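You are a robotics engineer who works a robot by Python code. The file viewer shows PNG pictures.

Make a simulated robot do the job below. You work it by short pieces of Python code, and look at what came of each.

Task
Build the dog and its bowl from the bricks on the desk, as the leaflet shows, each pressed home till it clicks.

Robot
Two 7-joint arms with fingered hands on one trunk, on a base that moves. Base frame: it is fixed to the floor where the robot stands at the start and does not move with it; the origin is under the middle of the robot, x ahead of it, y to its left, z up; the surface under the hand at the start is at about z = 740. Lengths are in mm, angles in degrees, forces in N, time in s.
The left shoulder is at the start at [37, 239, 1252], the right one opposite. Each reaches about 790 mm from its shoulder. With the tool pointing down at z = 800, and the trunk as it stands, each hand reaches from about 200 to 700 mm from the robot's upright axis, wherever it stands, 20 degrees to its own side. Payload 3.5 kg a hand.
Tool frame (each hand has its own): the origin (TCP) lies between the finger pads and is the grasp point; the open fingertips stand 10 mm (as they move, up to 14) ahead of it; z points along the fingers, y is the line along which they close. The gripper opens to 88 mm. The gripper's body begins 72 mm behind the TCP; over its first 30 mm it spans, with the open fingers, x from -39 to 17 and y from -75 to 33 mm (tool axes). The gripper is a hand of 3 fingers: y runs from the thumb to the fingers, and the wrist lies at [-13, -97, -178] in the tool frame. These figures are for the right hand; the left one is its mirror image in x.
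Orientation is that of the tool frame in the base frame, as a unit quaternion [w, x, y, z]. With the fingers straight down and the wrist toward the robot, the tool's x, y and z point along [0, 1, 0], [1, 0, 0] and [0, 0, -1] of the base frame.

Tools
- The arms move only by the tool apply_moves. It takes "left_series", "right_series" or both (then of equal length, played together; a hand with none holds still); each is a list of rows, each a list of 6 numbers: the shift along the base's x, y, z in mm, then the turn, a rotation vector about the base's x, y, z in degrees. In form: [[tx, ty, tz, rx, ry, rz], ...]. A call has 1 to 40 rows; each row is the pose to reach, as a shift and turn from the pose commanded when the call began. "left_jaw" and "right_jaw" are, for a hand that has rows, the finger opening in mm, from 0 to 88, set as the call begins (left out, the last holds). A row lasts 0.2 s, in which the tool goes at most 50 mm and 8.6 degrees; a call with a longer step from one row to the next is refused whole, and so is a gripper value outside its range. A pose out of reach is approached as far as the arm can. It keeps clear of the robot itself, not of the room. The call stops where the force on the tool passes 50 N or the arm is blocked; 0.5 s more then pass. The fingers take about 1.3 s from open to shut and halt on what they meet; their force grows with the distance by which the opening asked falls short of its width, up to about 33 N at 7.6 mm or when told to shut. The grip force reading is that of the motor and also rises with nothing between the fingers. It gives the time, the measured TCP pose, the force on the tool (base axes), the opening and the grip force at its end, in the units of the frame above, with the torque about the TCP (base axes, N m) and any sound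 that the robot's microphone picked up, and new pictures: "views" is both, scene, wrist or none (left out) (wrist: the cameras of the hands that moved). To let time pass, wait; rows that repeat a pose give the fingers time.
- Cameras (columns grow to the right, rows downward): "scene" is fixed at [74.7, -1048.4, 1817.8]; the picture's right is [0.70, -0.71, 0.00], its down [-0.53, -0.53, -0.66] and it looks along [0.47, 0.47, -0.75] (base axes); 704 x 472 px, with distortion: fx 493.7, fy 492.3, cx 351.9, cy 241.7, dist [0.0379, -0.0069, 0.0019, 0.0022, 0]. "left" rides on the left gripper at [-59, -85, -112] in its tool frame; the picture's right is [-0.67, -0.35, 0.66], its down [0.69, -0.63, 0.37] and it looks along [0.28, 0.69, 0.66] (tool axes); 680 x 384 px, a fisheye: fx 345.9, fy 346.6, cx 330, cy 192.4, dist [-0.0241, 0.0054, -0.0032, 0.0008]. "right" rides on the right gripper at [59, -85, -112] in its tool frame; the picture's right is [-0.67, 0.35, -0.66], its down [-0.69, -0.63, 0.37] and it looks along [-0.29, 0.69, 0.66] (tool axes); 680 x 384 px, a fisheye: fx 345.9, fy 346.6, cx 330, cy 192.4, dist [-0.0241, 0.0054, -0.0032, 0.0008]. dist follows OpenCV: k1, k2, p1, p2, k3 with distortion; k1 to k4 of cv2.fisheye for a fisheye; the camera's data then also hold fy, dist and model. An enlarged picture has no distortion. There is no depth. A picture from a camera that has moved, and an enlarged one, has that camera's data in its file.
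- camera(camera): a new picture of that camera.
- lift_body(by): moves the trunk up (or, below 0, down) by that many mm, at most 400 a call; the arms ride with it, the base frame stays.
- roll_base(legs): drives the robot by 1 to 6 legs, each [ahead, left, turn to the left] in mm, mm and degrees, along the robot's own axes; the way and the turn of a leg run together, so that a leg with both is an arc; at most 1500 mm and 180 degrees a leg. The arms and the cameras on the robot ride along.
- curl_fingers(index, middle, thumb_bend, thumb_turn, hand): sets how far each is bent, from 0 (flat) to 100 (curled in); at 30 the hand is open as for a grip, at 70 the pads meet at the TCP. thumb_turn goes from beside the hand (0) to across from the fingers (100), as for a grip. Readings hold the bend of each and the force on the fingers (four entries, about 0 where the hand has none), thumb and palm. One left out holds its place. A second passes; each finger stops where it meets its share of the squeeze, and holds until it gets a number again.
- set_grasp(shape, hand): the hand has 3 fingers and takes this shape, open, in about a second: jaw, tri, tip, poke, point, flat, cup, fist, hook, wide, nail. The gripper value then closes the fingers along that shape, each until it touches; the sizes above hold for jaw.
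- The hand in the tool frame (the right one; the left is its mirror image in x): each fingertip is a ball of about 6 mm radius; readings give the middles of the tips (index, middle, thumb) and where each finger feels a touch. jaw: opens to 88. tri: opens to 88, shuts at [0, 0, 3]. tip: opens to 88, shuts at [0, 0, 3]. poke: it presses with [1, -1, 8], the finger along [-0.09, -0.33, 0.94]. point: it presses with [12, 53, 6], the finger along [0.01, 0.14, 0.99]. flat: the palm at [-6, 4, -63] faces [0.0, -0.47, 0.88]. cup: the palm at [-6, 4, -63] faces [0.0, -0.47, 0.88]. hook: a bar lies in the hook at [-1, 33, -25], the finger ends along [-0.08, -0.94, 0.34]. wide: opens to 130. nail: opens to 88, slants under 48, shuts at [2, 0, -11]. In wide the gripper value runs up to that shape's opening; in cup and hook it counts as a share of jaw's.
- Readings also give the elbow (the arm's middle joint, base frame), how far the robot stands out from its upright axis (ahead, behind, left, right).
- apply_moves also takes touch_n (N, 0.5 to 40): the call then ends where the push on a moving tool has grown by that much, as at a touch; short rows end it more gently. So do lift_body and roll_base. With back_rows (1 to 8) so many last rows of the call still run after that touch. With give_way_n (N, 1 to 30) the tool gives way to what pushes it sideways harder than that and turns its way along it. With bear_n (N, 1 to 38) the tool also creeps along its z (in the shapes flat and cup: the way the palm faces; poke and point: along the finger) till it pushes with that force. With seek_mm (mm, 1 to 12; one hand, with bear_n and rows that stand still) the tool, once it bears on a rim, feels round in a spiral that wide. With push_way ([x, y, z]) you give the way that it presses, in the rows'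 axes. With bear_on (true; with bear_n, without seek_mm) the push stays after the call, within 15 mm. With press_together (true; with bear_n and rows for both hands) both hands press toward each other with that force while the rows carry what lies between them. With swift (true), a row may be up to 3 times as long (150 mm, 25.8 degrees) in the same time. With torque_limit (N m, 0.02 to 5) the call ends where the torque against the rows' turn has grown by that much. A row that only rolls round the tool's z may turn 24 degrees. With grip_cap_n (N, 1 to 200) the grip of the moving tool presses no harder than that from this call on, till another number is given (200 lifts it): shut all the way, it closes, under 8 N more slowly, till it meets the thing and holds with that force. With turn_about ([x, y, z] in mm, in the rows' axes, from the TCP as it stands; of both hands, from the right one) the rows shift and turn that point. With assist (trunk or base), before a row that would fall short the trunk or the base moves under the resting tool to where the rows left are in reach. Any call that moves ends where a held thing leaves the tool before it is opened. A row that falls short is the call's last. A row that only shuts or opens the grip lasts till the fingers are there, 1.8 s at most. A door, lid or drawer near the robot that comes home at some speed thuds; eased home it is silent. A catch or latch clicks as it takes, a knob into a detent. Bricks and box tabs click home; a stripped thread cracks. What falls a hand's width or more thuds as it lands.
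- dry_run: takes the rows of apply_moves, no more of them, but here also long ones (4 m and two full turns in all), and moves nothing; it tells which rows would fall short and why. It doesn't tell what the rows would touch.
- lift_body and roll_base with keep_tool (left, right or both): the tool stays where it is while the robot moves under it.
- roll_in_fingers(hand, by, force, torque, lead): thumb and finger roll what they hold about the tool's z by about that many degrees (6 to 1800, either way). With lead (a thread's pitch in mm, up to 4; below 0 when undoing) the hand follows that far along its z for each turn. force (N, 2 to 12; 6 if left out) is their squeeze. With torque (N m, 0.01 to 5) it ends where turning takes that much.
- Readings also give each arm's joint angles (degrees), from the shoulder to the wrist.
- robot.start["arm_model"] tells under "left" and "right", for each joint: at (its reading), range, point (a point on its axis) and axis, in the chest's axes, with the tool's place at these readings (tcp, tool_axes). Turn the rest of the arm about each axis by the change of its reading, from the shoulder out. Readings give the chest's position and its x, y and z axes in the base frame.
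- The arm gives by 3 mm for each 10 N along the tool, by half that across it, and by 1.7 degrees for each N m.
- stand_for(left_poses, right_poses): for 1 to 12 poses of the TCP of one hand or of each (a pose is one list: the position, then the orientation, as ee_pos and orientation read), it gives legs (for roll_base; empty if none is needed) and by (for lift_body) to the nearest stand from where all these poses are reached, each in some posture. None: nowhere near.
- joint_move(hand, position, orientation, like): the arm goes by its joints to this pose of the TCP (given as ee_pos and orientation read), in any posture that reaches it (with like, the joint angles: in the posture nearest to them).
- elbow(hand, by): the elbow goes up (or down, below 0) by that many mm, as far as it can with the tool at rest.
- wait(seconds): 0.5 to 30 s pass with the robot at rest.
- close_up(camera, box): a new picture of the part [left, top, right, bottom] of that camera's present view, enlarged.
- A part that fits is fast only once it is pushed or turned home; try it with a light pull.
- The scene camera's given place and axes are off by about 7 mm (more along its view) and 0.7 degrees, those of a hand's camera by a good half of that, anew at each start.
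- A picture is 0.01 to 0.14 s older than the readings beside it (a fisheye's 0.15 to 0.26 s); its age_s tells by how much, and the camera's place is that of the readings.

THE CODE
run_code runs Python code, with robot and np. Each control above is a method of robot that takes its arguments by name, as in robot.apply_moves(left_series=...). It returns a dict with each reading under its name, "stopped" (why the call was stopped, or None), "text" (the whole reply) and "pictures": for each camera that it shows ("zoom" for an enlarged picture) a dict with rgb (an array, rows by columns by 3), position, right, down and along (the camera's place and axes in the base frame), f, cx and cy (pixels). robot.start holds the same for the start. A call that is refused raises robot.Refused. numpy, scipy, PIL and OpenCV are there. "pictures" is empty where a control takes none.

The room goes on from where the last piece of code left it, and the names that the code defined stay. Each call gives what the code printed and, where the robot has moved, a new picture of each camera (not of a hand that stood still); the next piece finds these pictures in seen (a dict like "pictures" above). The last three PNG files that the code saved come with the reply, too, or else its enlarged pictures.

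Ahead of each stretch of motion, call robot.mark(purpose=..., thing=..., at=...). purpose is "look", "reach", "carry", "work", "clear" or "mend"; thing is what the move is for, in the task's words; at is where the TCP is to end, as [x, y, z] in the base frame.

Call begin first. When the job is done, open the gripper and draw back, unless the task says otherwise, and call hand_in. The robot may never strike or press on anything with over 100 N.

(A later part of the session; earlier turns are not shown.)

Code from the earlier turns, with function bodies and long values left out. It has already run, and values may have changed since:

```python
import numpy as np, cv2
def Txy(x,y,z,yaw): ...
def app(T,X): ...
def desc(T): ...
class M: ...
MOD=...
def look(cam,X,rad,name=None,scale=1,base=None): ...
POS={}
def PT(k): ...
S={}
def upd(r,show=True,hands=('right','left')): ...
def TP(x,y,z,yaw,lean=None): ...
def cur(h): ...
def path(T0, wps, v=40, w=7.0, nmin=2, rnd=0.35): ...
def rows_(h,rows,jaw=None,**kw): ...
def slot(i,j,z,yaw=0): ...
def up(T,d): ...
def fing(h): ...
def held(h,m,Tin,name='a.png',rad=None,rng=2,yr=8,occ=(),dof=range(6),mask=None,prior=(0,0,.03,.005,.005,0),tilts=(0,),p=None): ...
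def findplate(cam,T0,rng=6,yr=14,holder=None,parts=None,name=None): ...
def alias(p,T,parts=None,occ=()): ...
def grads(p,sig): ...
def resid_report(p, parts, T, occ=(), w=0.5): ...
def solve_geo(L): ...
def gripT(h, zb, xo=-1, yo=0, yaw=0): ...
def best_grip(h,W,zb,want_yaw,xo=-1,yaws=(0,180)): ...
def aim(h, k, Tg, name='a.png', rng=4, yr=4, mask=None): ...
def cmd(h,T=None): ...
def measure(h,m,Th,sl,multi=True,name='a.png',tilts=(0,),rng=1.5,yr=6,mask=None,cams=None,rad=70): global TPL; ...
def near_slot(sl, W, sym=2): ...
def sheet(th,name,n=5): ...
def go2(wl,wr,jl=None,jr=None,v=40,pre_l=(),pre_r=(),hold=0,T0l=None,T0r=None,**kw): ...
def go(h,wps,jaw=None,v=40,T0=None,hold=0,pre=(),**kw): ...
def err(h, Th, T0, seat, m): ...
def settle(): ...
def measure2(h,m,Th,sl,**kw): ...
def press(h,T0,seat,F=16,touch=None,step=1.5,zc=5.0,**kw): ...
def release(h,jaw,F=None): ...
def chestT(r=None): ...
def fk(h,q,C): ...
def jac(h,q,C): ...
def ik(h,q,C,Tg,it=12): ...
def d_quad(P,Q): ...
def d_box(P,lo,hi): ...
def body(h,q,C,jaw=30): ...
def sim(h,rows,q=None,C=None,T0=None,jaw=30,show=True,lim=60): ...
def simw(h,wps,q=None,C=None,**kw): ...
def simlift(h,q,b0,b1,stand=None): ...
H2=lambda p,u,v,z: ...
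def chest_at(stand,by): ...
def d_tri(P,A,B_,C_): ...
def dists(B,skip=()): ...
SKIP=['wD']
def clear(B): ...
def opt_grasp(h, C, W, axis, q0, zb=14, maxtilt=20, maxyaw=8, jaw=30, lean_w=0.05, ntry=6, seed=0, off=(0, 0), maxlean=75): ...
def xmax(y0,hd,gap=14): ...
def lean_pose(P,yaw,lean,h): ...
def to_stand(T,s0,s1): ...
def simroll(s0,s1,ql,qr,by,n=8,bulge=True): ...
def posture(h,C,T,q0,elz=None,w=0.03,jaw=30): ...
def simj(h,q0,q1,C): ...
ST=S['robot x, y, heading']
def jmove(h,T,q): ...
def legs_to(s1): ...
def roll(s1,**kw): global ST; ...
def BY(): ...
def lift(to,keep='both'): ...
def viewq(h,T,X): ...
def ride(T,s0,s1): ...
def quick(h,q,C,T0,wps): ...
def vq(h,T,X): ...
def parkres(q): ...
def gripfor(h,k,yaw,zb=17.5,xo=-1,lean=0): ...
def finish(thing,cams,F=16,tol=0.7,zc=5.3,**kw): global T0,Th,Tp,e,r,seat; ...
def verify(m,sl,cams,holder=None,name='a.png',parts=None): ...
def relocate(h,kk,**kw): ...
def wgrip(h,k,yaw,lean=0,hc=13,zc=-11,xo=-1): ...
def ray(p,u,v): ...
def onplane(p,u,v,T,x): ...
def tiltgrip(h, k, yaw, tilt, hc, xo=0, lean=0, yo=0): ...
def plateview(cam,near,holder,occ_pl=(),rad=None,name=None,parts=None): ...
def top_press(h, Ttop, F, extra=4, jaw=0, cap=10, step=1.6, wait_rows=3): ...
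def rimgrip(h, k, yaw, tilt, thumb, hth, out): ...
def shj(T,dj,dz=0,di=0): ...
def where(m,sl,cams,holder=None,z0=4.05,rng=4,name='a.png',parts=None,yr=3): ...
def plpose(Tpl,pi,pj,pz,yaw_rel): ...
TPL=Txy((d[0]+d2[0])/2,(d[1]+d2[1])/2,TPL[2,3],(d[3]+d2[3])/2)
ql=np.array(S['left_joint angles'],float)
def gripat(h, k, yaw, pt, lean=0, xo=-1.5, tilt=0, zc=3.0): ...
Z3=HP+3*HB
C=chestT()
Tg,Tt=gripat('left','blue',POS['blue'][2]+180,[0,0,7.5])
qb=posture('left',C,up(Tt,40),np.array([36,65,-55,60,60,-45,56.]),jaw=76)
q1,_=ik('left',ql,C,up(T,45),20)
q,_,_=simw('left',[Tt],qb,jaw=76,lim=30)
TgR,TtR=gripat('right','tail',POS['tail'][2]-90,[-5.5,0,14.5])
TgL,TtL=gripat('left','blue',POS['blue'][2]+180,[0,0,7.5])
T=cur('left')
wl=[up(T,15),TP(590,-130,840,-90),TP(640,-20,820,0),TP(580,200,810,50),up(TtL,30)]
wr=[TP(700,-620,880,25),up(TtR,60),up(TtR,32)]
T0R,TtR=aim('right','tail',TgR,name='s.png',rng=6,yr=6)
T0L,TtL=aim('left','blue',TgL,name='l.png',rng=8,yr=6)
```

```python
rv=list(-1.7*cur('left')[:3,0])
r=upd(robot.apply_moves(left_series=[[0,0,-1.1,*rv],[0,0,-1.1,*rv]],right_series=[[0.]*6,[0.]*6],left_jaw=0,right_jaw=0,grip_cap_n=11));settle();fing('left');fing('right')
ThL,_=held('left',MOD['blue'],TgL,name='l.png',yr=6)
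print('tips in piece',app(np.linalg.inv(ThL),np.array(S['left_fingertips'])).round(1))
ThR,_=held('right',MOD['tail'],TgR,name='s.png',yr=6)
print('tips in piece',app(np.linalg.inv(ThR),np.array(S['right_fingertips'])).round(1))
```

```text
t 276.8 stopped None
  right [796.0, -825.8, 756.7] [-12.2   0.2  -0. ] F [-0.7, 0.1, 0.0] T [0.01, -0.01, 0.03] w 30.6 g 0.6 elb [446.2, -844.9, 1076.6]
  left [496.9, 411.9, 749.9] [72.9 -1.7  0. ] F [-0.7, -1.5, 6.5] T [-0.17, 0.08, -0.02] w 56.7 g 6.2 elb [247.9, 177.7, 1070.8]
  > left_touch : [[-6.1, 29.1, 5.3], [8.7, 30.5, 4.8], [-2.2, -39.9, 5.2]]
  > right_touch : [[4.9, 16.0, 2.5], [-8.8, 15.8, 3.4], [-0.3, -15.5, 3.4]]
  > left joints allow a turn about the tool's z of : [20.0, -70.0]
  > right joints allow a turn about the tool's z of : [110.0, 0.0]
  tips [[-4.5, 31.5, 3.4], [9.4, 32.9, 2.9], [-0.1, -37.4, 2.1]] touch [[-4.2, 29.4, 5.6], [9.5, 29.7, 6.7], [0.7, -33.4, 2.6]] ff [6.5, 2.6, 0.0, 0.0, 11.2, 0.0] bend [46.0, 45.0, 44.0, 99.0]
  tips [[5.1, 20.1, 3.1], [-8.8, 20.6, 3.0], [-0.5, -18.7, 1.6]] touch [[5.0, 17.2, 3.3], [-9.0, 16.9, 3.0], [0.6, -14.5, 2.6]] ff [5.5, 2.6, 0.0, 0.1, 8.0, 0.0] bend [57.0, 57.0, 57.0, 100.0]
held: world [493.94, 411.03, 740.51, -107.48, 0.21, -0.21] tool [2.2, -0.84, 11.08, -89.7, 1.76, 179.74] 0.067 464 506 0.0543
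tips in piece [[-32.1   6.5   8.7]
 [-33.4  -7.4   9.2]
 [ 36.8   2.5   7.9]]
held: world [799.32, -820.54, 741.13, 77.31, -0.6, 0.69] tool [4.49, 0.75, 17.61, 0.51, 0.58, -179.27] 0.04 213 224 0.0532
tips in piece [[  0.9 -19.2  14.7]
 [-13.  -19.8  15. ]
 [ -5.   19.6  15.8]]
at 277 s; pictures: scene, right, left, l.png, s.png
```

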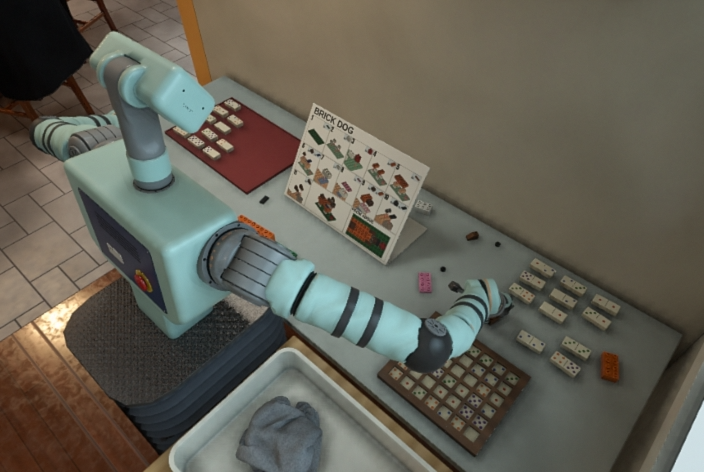

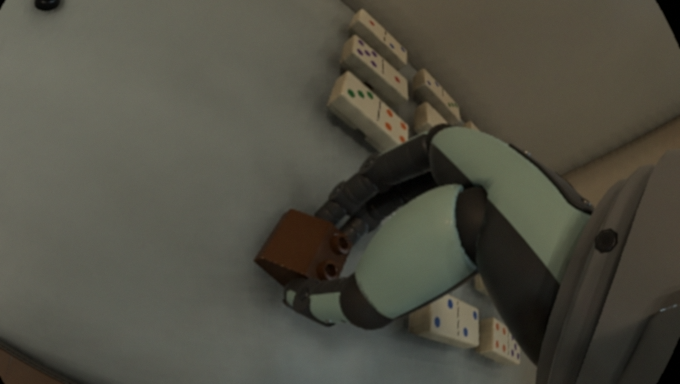

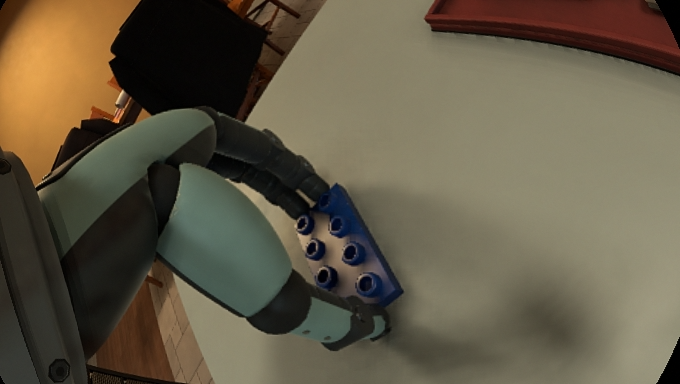

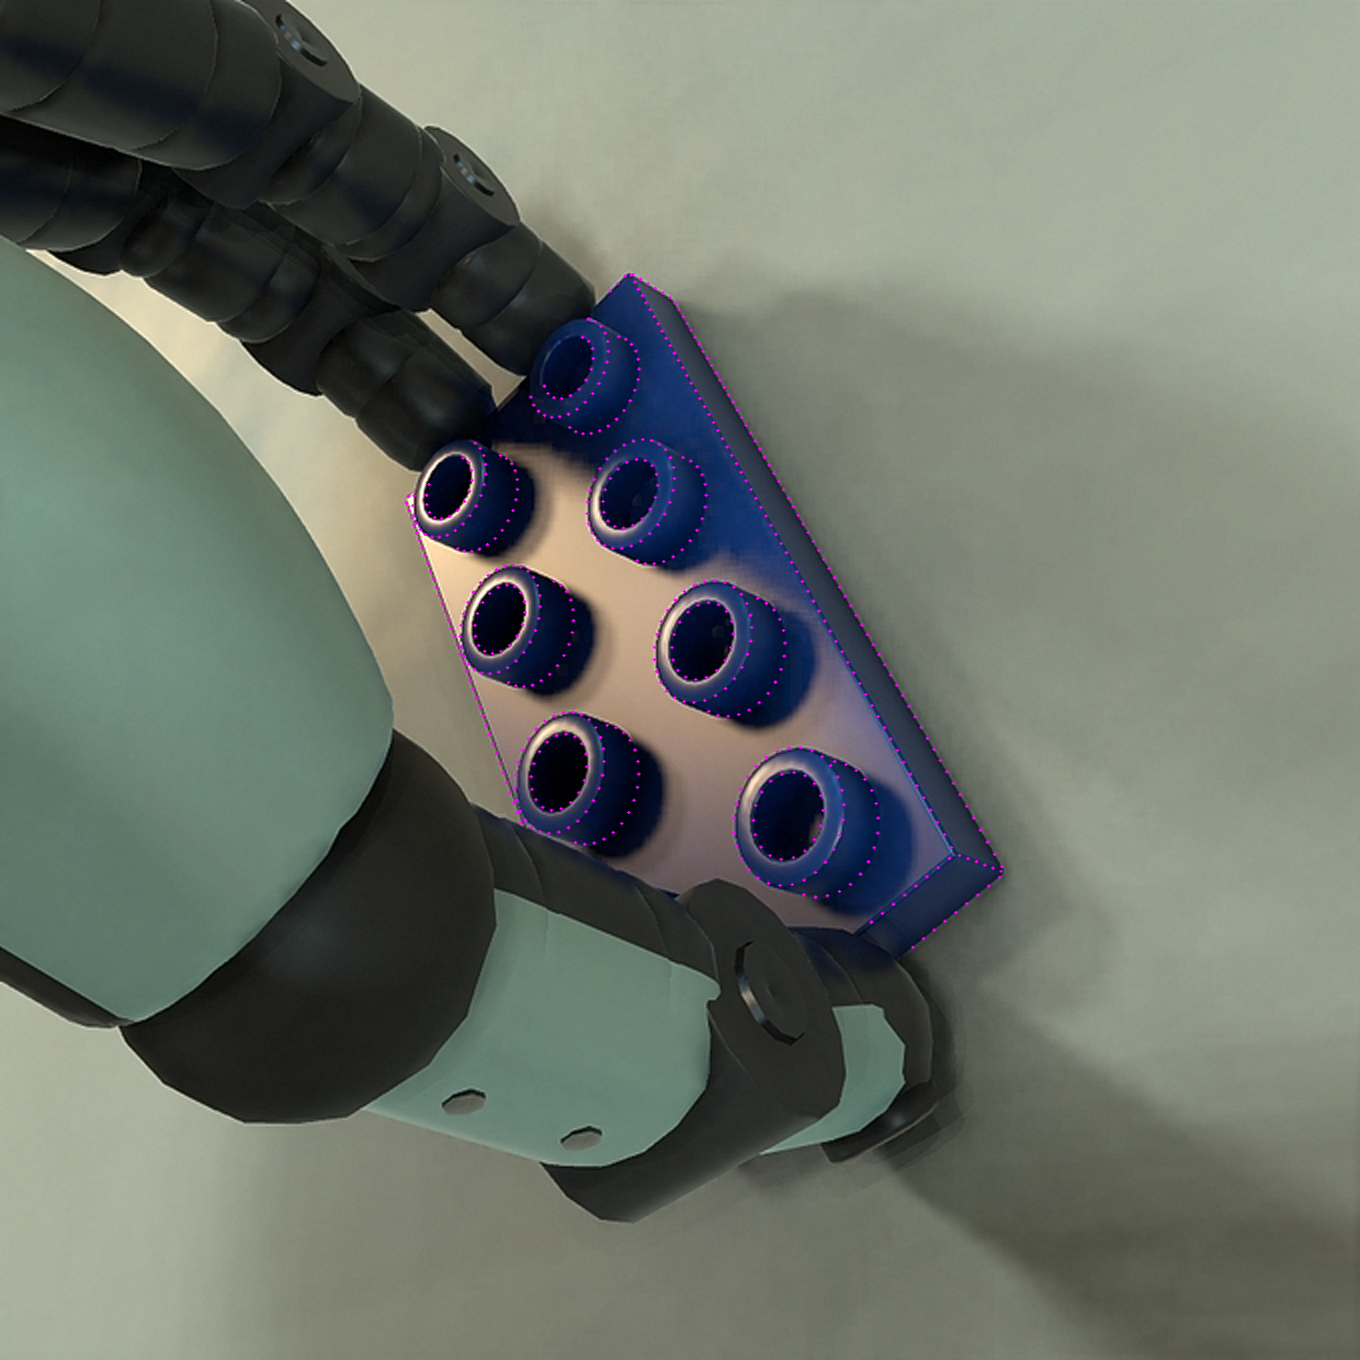

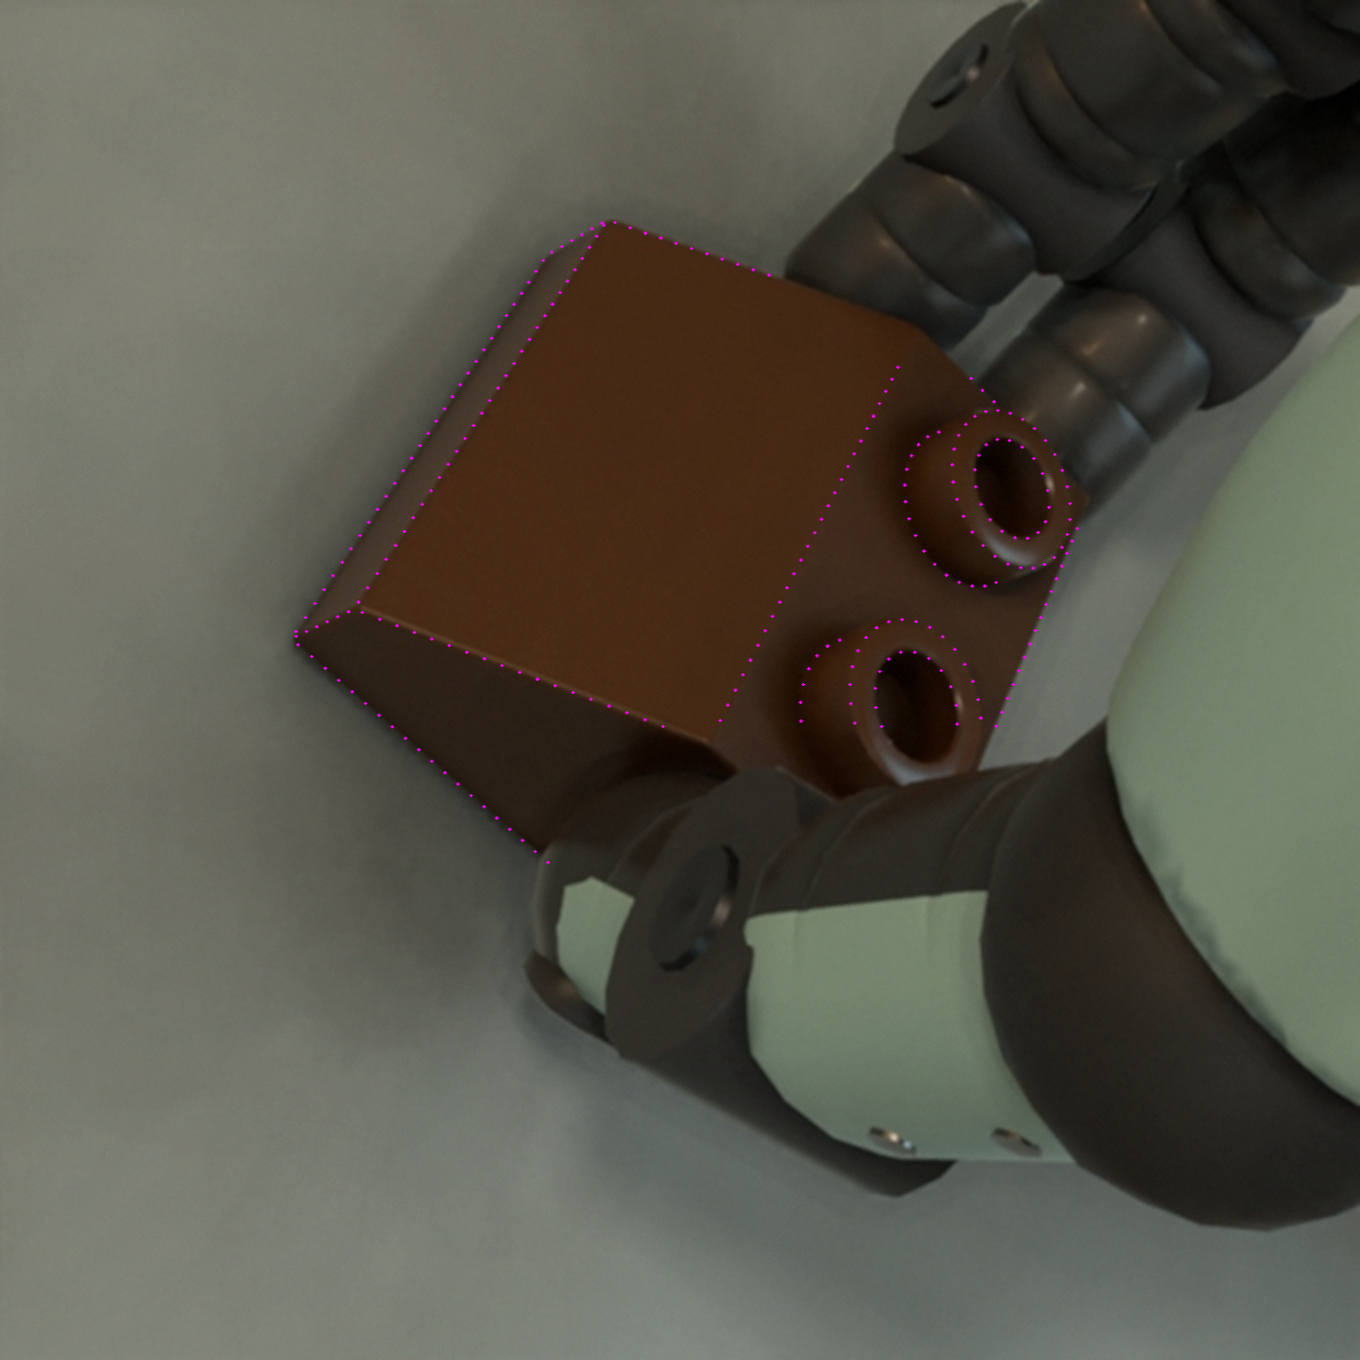

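```python
h='right';k='tail';m=MOD[k];Th=ThR;sl=slot(0.5,2.5,Z3)
seat=TPL@sl@np.linalg.inv(Th);T=cur(h)
wp=[up(T,60),TP(780,-770,850,5),TP(660,-520,870,90),TP(545,-280,875,160),up(seat,35),up(seat,8)]
simw(h,wp,jaw=30,lim=40)
robot.mark(purpose='carry',thing='brown 2x2 slope (tail)',at=[float(v) for v in seat[:3,3]])
go(h,wp)
Th,T0,seat,Tp,e=measure2(h,m,Th,sl,cams=[])
```

```text
right ikerr 0.1 elbow [ 529. -390. 1068.] wrist [ 606. -121. 1006.] q [  82.  -19.  -75.   42.  141. -114.  -75.] {'dice': (24, 'finger'), 'build': (11, 'finger')}
DRY right hand would fall short: row 32, 33 (row 32: the arm would meet the robot's body; short by 5.0 mm and 1.0 degrees; the last pose is in reach with the trunk moved by -50.0 mm; with assist the robot looks for a place from which the rows are in reach)
right fingertips at the last pose, as now bent (base frame): [[491.0, -154.0, 827.0], [488.0, -140.0, 827.0], [529.0, -143.0, 828.0]]
Traceback (most recent call last):
  File "code142", line 6, in <module>
    go(h,wp)
    ~~^^^^^^
  File "code48", line 4, in go
    return go2(None,wps,jr=jaw,v=v,T0r=T0,pre_r=pre,hold=hold,**kw)
  File "code47", line 15, in go2
    if 'every row is in reach' not in d['text']: print('DRY',d['text']);raise RuntimeError('out of reach')
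                                                                        ^^^^^^^^^^^^^^^^^^^^^^^^^^^^^^^^^^
RuntimeError: out of reach
at 277 s; pictures: scene
```

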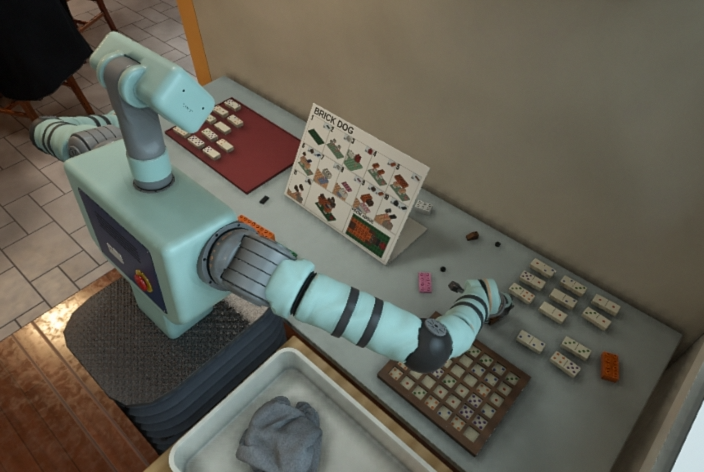

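```python
h='left';k='blue';m=MOD[k];Th=ThL
sl=slot(6.5,2.5,Z3,90);sl=max([sl,sl@Txy(0,0,0,180)],key=lambda s:(TPL@s@np.linalg.inv(Th))[0,1]);seat=TPL@sl@np.linalg.inv(Th);print(desc(seat))
robot.mark(purpose='carry',thing='blue 2x4 plate',at=[float(v) for v in seat[:3,3]])
rows_(h,[[0,0,4],[0,0,10]]);settle();fing(h)
Th,_=held(h,m,Th,name='l.png',yr=6,tilts=(0,-6,6))
print('tips in piece',app(np.linalg.inv(Th),np.array(S['left_fingertips'])).round(1))
```

```text
[525.56, -248.69, 814.92, 99.02, 0.27, 178.24]
t 278.2 stopped None
  left [496.2, 412.8, 757.3] [72.9 -1.8  0. ] F [0.1, 0.3, 0.3] T [0.02, 0.01, 0.01] w 44.0 g 5.8 elb [244.6, 181.1, 1076.3]
  > left_touch : [[-4.2, 25.9, 8.3], [6.5, 27.6, 6.5], [-1.0, -26.4, 6.9]]
  > right_touch : [[5.1, 16.6, 2.9], [-9.7, 16.1, 3.6], [-0.3, -15.0, 0.9]]
  > left joints allow a turn about the tool's z of : [20.0, -80.0]
  tips [[-5.1, 23.4, 2.9], [10.0, 27.5, 2.9], [-0.4, -24.9, 1.8]] touch [[-4.3, 24.3, 10.2], [6.9, 27.2, 9.5], [1.6, -25.7, 7.7]] ff [5.5, 2.3, 0.0, 0.0, 5.4, 0.0] bend [54.0, 50.0, 53.0, 100.0]
held: world [498.28, 409.42, 749.13, -115.32, 0.64, 5.3] tool [-3.13, -3.47, 8.59, -81.97, 1.15, -174.36] 0.08 156 467 0.0249
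tips in piece [[-26.8  -1.2   6.4]
 [-28.7 -16.6   7.9]
 [ 21.7   0.9   6.3]]
at 279 s; pictures: scene, left, l.png
```

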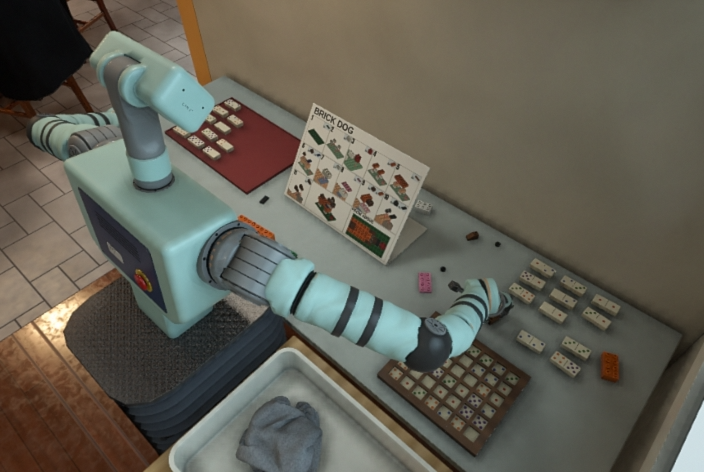

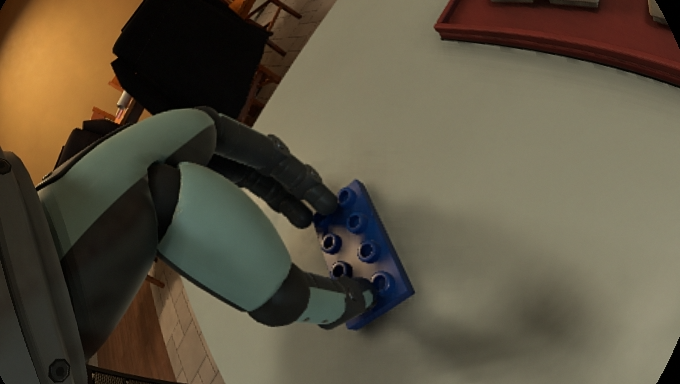

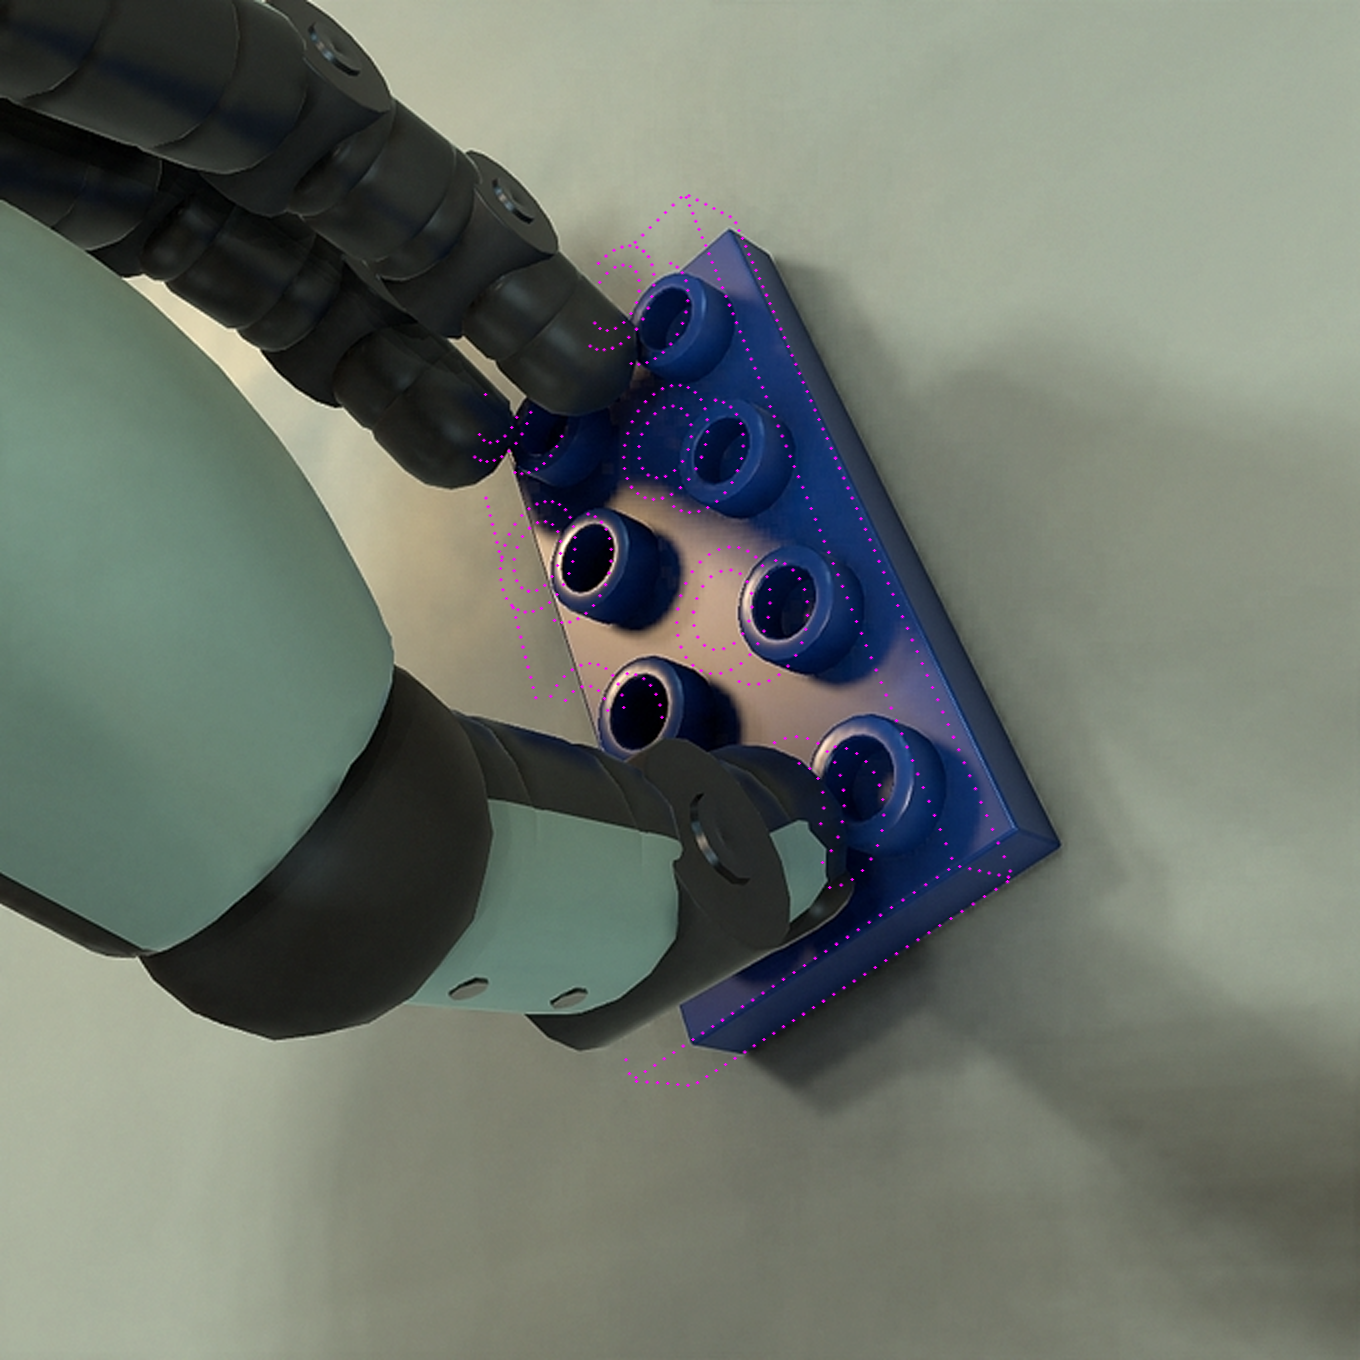

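```python
T_=np.linalg.inv(cur(h))@Txy(495,411,740.5,-107)
Th,ph=held(h,m,T_,name='l.png',rng=6,yr=10,tilts=(0,))
print('tips in piece',app(np.linalg.inv(Th),np.array(S['left_fingertips'])).round(1))
```

```text
held: world [498.37, 414.08, 739.27, -112.99, 0.42, -0.32] tool [-1.85, 0.7, 18.59, -84.3, 1.38, 179.94] 0.068 461 491 0.0551
tips in piece [[-22.5   1.   16.2]
 [-25.1 -14.5  16.3]
 [ 26.    1.1  16.2]]
at 279 s; pictures: l.png
```

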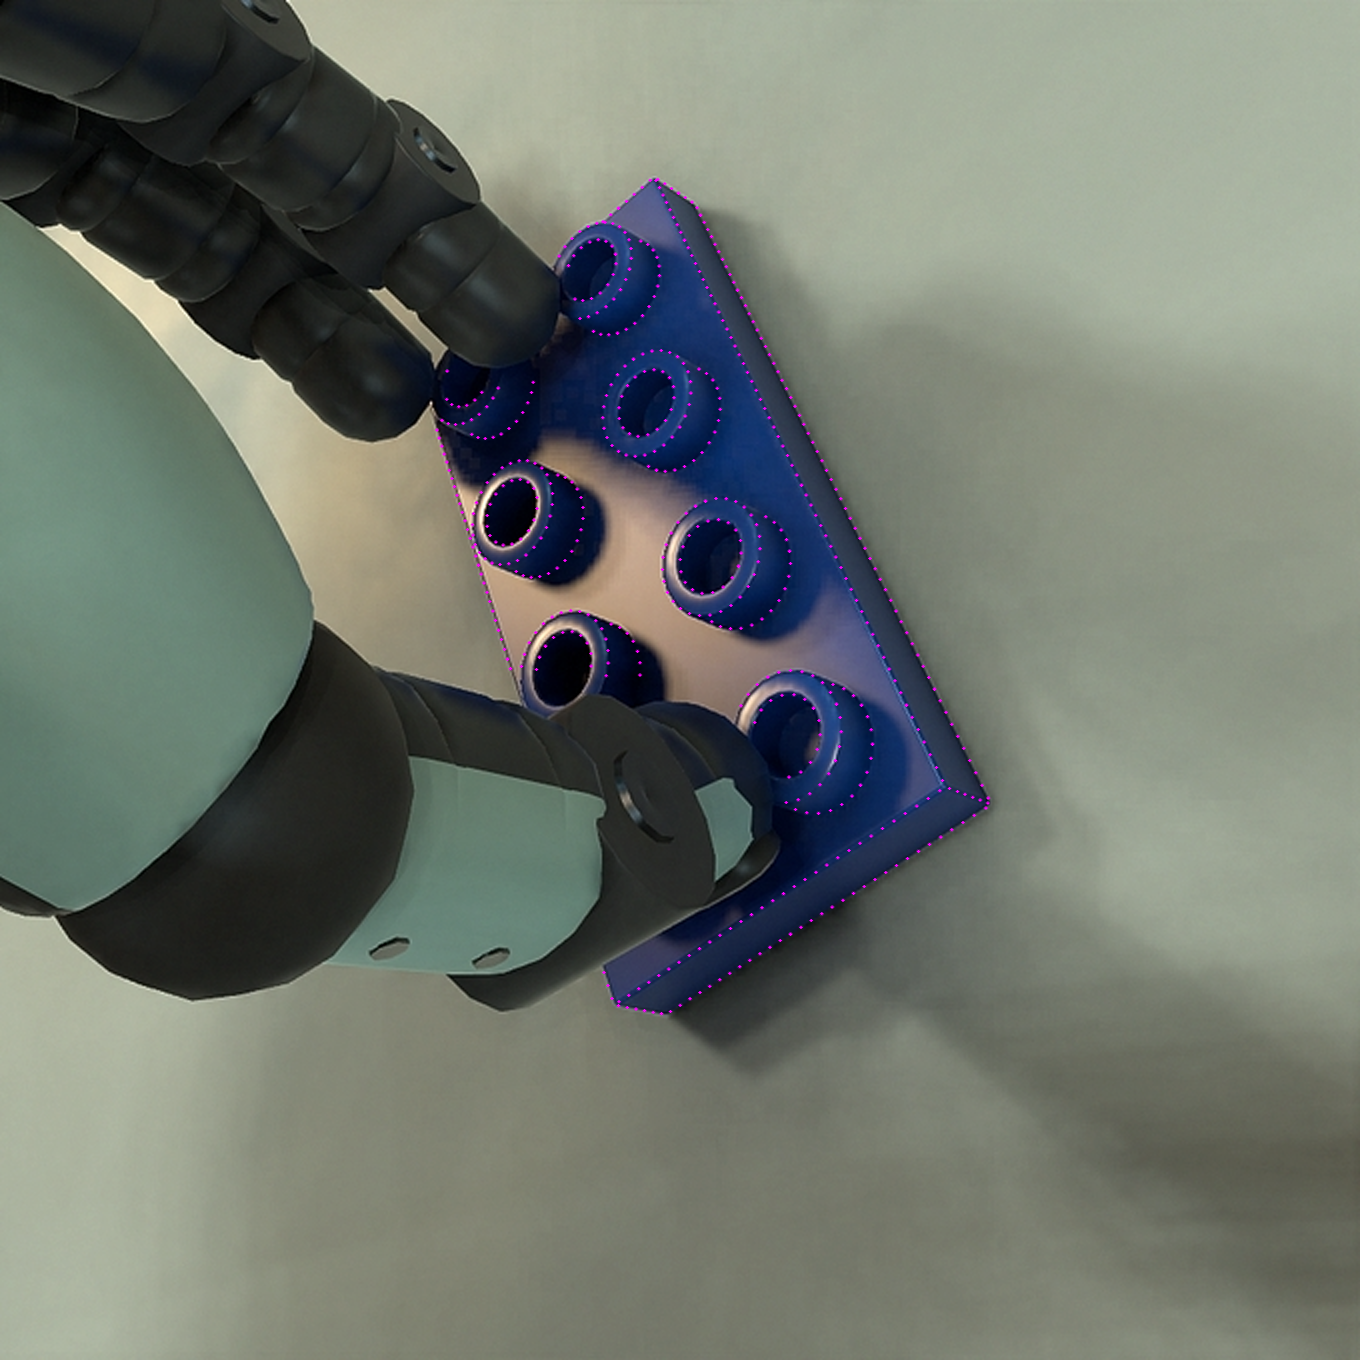

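```python
d=desc(cur(h)@Th);POS['blue']=np.array([d[0],d[1],d[3]])
ql=np.array(S['left_joint angles'],float);qr=np.array(S['right_joint angles'],float)
SKIP[:]=['tail','blue','w23']
for by in(-190,-230):
    C=chest_at(ST,by);print('by',by,fk('right',qr,C)[1][1].round(),fk('left',ql,C)[1][1].round())
    for ln in(-15,-25,-35):
        for tl in(0,-12):
            Tg,Tt=gripat('right','w23',POS['w23'][2]+180,[0,0,14],lean=ln,tilt=tl)
            print(ln,tl,end=' ');posture('right',C,Tt,np.array([80,45,-50,35,130,-75,-80.]),jaw=60)
    for ln in(0,10):
        Tg,Tt=gripat('left','blue',POS['blue'][2]+90,[0,0,7.7],lean=-ln,zc=-11)
        print('blue',ln,Tt[:3,2].round(2),end=' ');posture('left',C,Tt,np.array([0,80,-10,30,100,-60,-40.]),jaw=40)
```

```text
by -190 [ 363. -585. 1040.] [ 320. -107. 1041.]
-15 0 right posture [ 90.  24. -56.  12. 138. -86. -88.] miss 9.7 elbow [ 670. -568.  990.] {'leaflet': (-3, 'forearm'), 'props': (26, 'finger')}
-15 -12 right posture [ 87.  25. -52.  11. 147. -88. -91.] miss 16.0 elbow [ 668. -582.  980.] {'leaflet': (20, 'forearm'), 'props': (24, 'finger')}
-25 0 right posture [ 88.  31. -69.  25. 149. -74. -96.] miss 0.1 elbow [ 668. -607.  983.] {'leaflet': (13, 'forearm'), 'props': (26, 'finger')}
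-25 -12 right posture [  86.   26.  -54.   12.  152.  -85. -101.] miss 4.8 elbow [ 666. -587.  973.] {'leaflet': (27, 'forearm'), 'props': (27, 'finger')}
-35 0 right posture [ 78.  39. -57.  46. 132. -61. -97.] miss 0.1 elbow [ 650. -661.  957.] {'leaflet': (28, 'forearm'), 'props': (15, 'finger')}
-35 -12 right posture [  75.   33.  -40.   34.  137.  -73. -102.] miss 0.0 elbow [ 648. -641.  937.] {'props': (23, 'finger'), 'desk': (32, 'camera')}
blue 0 [ 0.  0. -1.] left posture [  13.   75.   20.   19.  139. -103.  -67.] miss 0.0 elbow [353. 186. 968.] {}
blue 10 [ 0.07  0.16 -0.98] left posture [-10.  71.  31.  46. 136. -83. -69.] miss 0.0 elbow [277. 181. 959.] {}
by -230 [ 382. -584.  990.] [ 340. -106.  992.]
-15 0 right posture [ 97.  35. -69.  29. 150. -87. -78.] miss 0.2 elbow [ 694. -610.  964.] {'leaflet': (12, 'forearm'), 'props': (37, 'finger'), 'wall': (43, 'wrist')}
-15 -12 right posture [ 95.  29. -53.  12. 152. -98. -83.] miss 2.9 elbow [ 694. -584.  953.] {'leaflet': (22, 'forearm'), 'props': (38, 'finger'), 'wall': (41, 'wrist')}
-25 0 right posture [ 87.  43. -57.  50. 133. -74. -78.] miss 0.0 elbow [ 678. -666.  939.] {'leaflet': (31, 'forearm'), 'props': (26, 'finger')}
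-25 -12 right posture [ 83.  39. -45.  41. 140. -82. -83.] miss 0.0 elbow [ 675. -656.  917.] {'props': (32, 'finger')}
-35 0 right posture [ 79.  46. -49.  62. 123. -64. -83.] miss 0.1 elbow [ 660. -697.  914.] {'leaflet': (35, 'wrist'), 'props': (15, 'finger')}
-35 -12 right posture [ 75.  43. -41.  56. 134. -68. -89.] miss 0.0 elbow [ 655. -691.  894.] {'props': (23, 'finger'), 'desk': (32, 'camera')}
blue 0 [ 0.  0. -1.] left posture [  -5.   78.   31.   35.  148. -102.  -59.] miss 0.0 elbow [320. 192. 942.] {}
blue 10 [ 0.07  0.16 -0.98] left posture [-18.  72.  43.  53. 139. -87. -63.] miss 0.0 elbow [268. 182. 933.] {}
at 279 s; pictures: none, as the robot has not moved
```

```python
robot.mark(purpose='mend',thing='blue 2x4 plate: let go to take it anew with the nails',at=[496,413,795])
r=upd(robot.apply_moves(left_series=[[0,0,z,0,0,0] for z in(0.5,4,16,30,38)],right_series=[[0,0,z,0,0,0] for z in(4,14,28,42,50)],left_jaw=54))
ql=np.array(S['left_joint angles'],float);qr=np.array(S['right_joint angles'],float)
simlift('left',ql,-80,-225);simlift('right',qr,-80,-225)
robot.mark(purpose='carry',thing='brown 2x2 slope (tail)',at=[509,-148,821])
lift(-225,keep='both');settle()
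relocate('left','blue',rng=6,yr=6)
ThR,_=held('right',MOD['tail'],ThR,name='s.png',yr=6)
```

```text
t 280.3 stopped None
  right [796.2, -823.4, 807.4] [-12.2   0.1  -0.2] F [-0.1, -0.4, -0.5] T [-0.02, 0.02, 0.02] w 27.8 g 11.3 elb [439.6, -857.5, 1111.4]
  left [496.9, 412.5, 794.3] [72.9 -1.8  0. ] F [0.2, -0.6, -0.1] T [0.03, -0.01, -0.02] w 54.0 g 0.2 elb [240.5, 186.5, 1109.5]
  > right_touch : [[4.7, 16.8, 2.5], [-8.7, 16.6, 2.9], [-1.5, -16.2, 1.4]]
  > left joints allow a turn about the tool's z of : [20.0, -80.0]
  > right joints allow a turn about the tool's z of : [110.0, -10.0]
left lift ikerr 0.1 elbow [ 224.  170. 1060.] q [-63.  80.  56.  92.  78. -56.  81.] {}
right lift ikerr 0.0 elbow [ 441. -862. 1099.] q [ 42. 113. -44. 108.  87. -41.  59.] {'dice': (47, 'finger')}
t 283.2 stopped None
  right [796.6, -823.2, 807.9] [-12.1  -0.1   0.2] F [-0.6, -0.8, -0.1] T [0.01, 0.0, -0.02] w 27.2 g 11.3 elb [434.5, -860.4, 1098.0]
  left [496.6, 413.5, 796.6] [72.9 -1.9 -0.1] F [-1.8, 0.3, -0.3] T [0.0, 0.01, 0.02] w 54.0 g 0.1 elb [218.3, 174.1, 1054.7]
  > right_touch : [[5.5, 15.5, 3.1], [-8.4, 15.9, 3.0], [-0.4, -16.3, 1.9]]
 by -225.0 [314.2, -347.6, 1009.7]
left blue [505.7, 419.2, 737.55, -103.46, 0.0, 0.0] d [ 6.37  5.64 -1.18] 0.136 243 664
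held: world [800.41, -819.43, 790.8, 78.3, 1.13, 0.05] tool [3.7, 0.92, 17.73, -0.48, -1.33, -179.73] 0.033 210 219 0.0536
at 284 s; pictures: scene, right, left, s.png
```

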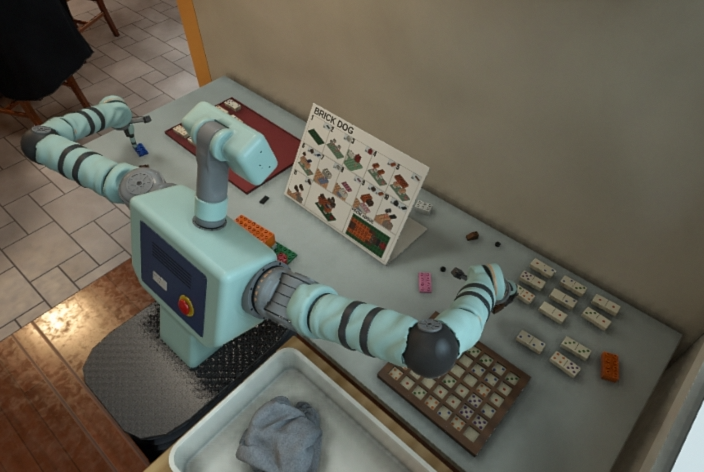

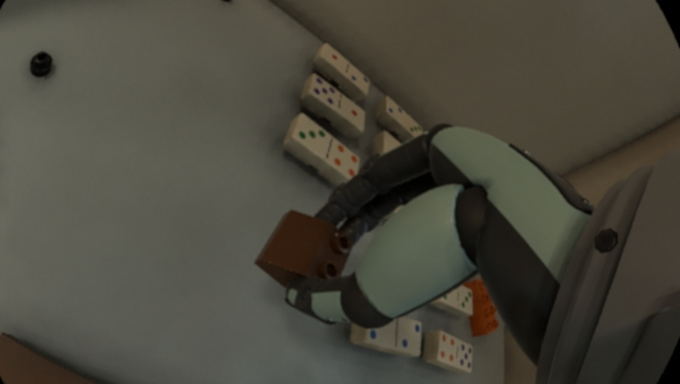

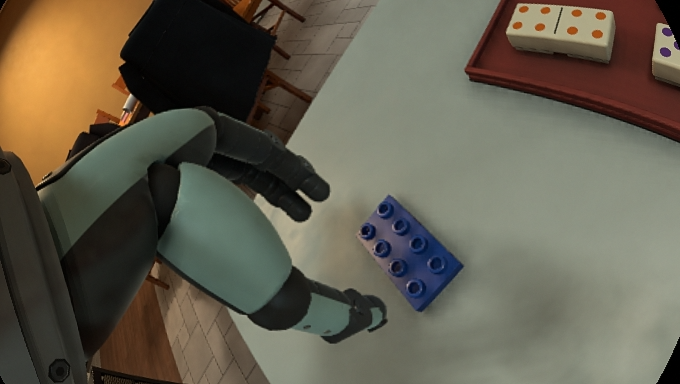

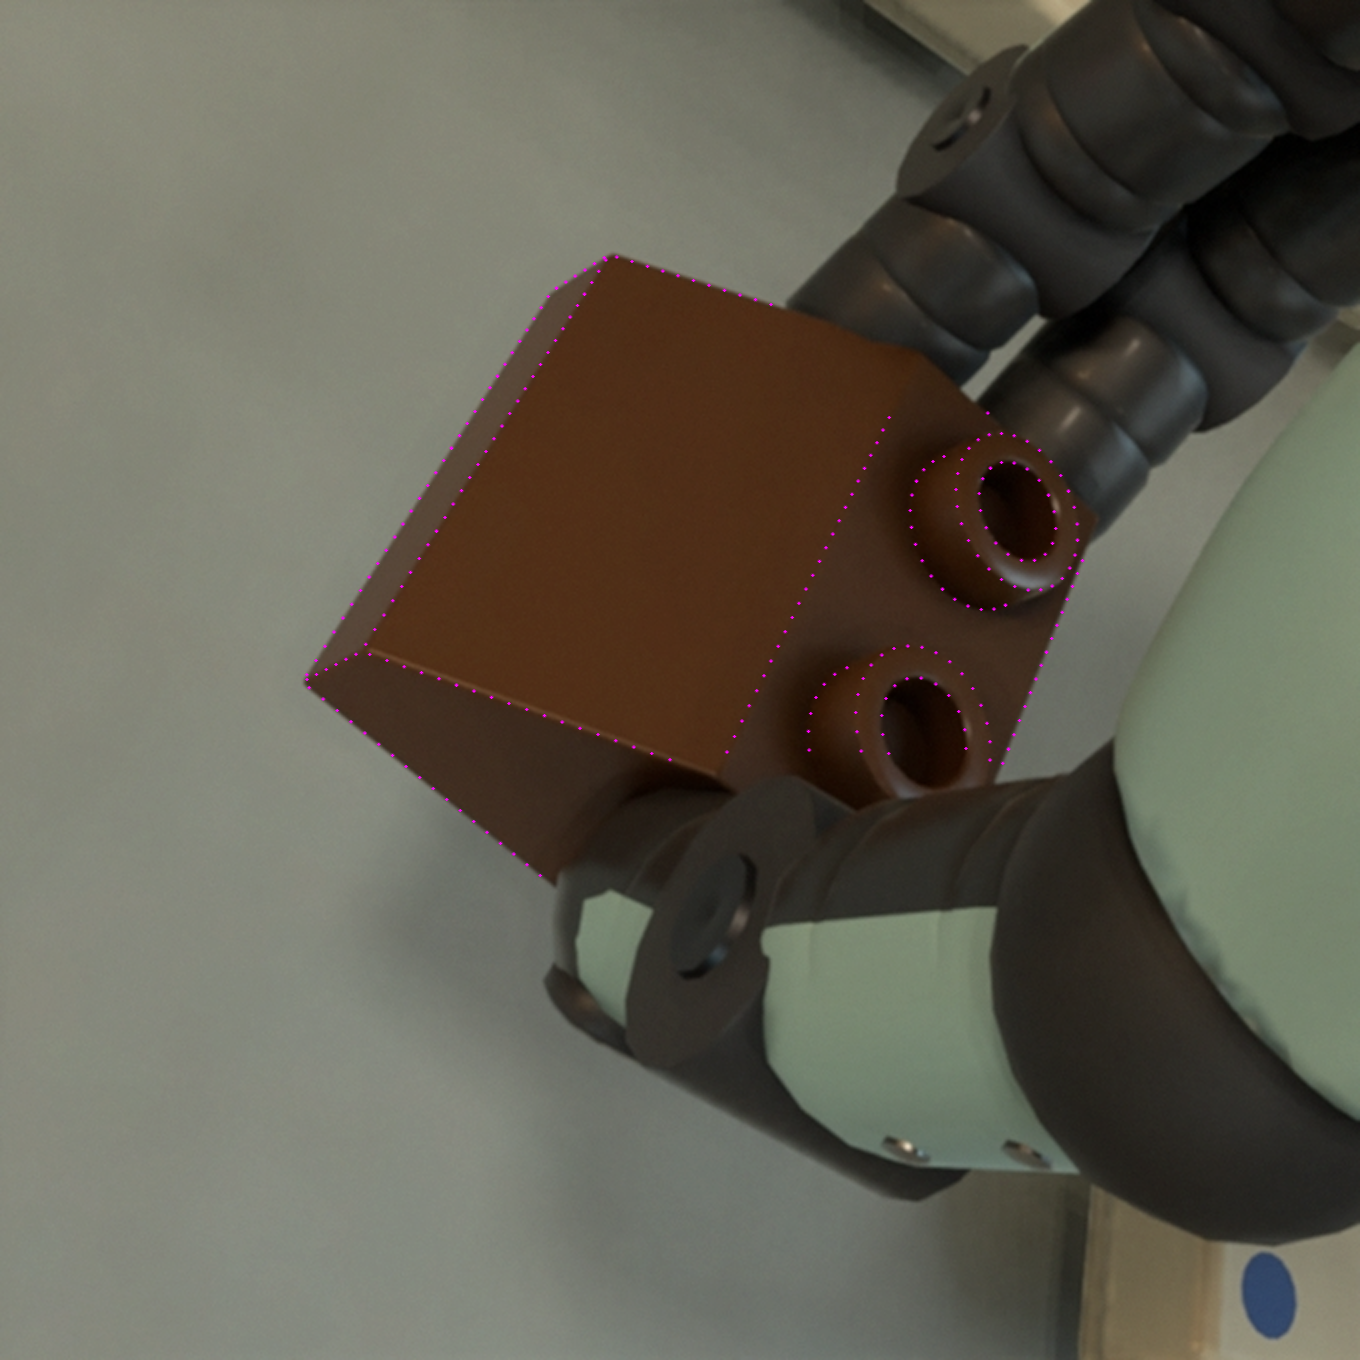

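```python
relocate('left','blue',rng=10,yr=16)
ql=np.array(S['left_joint angles'],float);qr=np.array(S['right_joint angles'],float);print(ql,qr)
NT=np.array([-0.8,0,-11.0])
def nailgrip(h,k,yaw,lean=0,tilt=-3,hc=8.0,pt=(0,0)):
    Tt=tiltgrip(h,k,yaw,tilt,0,lean=lean)[1];W=PT(k)
    Tt[:3,3]=app(W,[pt[0],pt[1],hc])-Tt[:3,:3]@np.array([0.8 if h=='right' else -0.8,-0.8,-11.2])
    return np.linalg.inv(Tt)@W,Tt
TgL,TtL=nailgrip('left','blue',POS['blue'][2]+90,lean=-4);print(desc(TtL))
wl=[up(TtL,35)]
q,_,_=simw('left',wl+[TtL],jaw=44,lim=40)
seat=TPL@slot(0.5,2.5,Z3)@np.linalg.inv(ThR)
wr=[TP(800,-700,820,15),TP(690,-520,850,90),TP(560,-280,875,160),up(seat,35),up(seat,8)]
simw('right',wr,jaw=30,lim=40)
print(robot.dry_run(right_series=path(cur('right'),wr))['text'])
```

```text
left blue [507.81, 419.39, 737.64, -98.6, 0.0, 0.0] d [ 2.11  0.19 -1.08] 0.081 657 662
[-60.8  79.3  55.8  92.2  77.9 -57.4  80.9] [ 46.3 113.  -48.1 107.4  86.9 -40.5  58.6]
[509.41, 420.75, 735.67, 81.61, -3.99, 176.99]
left ikerr 0.1 elbow [274. 182. 931.] wrist [405. 437. 909.] q [-14.  71.  41.  50. 135. -82. -51.] {}
right ikerr 0.1 elbow [ 632. -401.  978.] wrist [ 605. -117. 1006.] q [ 107.   -6.  -66.   72.  155. -116.  -44.] {'build': (11, 'finger')}
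every row is in reach
right fingertips at the last pose, as now bent (base frame): [[491.0, -156.0, 826.0], [488.0, -143.0, 825.0], [529.0, -146.0, 827.0]]
at 284 s; pictures: scene, 1132_zoom.png
```

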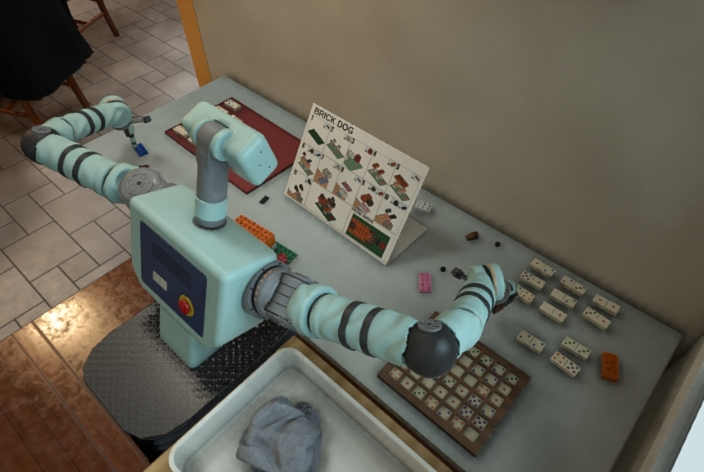

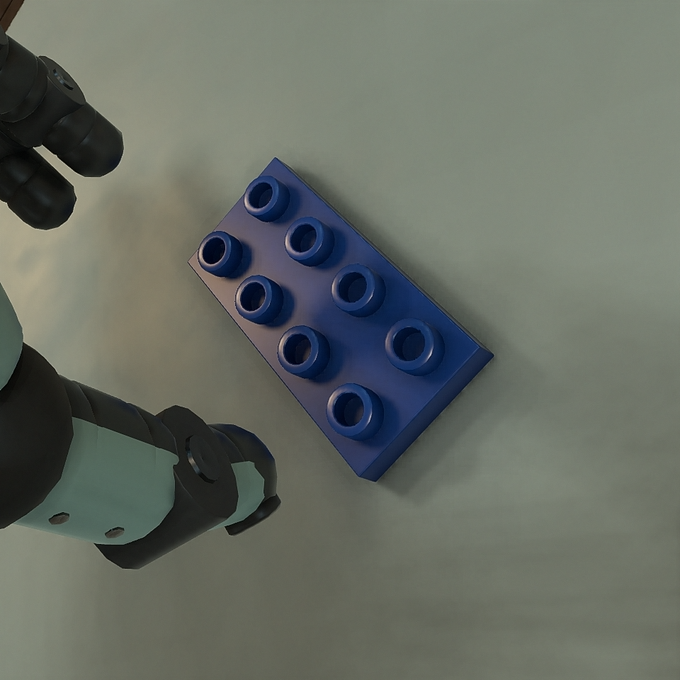

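```python
TgL,TtL=nailgrip('left','blue',POS['blue'][2]+90,lean=0)
upd(robot.set_grasp(shape='nail',hand='left'),False)
h='right';k='tail';m=MOD[k];Th=ThR;sl=slot(0.5,2.5,Z3)
robot.mark(purpose='carry',thing='brown 2x2 slope (tail)',at=[float(v) for v in seat[:3,3]])
go2([up(TtL,32)],wr,jl=42)
Th,T0,seat,Tp,e=measure2(h,m,Th,sl,cams=['scene'])
```

```text
t 291.9 stopped None
  left [510.1, 419.2, 769.4] [-8.3 -3.   0.1] F [-0.8, -0.3, -0.4] T [-0.03, -0.02, -0.03] w 42.0 g 0.1 elb [278.5, 186.3, 938.3]
  right [510.2, -147.9, 828.0] [-172.    -0.2    1.4] F [-0.2, -0.6, -0.3] T [0.02, -0.03, 0.02] w 27.8 g 11.0 elb [635.7, -404.2, 987.6]
  > right_touch : [[4.6, 16.6, 2.2], [-10.4, 16.5, 3.1], [-0.5, -15.4, 1.6]]
  > left joints allow a turn about the tool's z of : [20.0, -170.0]
  > right joints allow a turn about the tool's z of : [120.0, 0.0]
plate [524.73, -229.56, 739.93, -81.25, -0.01, 0.09] 0.086 1972 2174 age 0.174
held: world [511.11, -151.25, 810.56, -81.59, -0.29, 1.1] tool [3.4, 0.84, 17.58, -0.38, -1.14, -178.9] 0.04 212 234 0.0509
 single brick - seat: xyz [-1.36 -0.75  6.74] rot [-0.12 -1.04 -0.33]
scene plate [522.86, -232.79, 743.4, -81.21, 0.03, -0.17] 0.089 1088 2623
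 multi 0.064 brick - seat: xyz [-0.96 -0.85  7.22] rot [-0.12 -1.18 -0.45]
 miss,zmin,zmax [1.37, 7.03, 7.42] F [0.3, -0.5, -0.2]
at 292 s; pictures: scene, right, left, a.png
```

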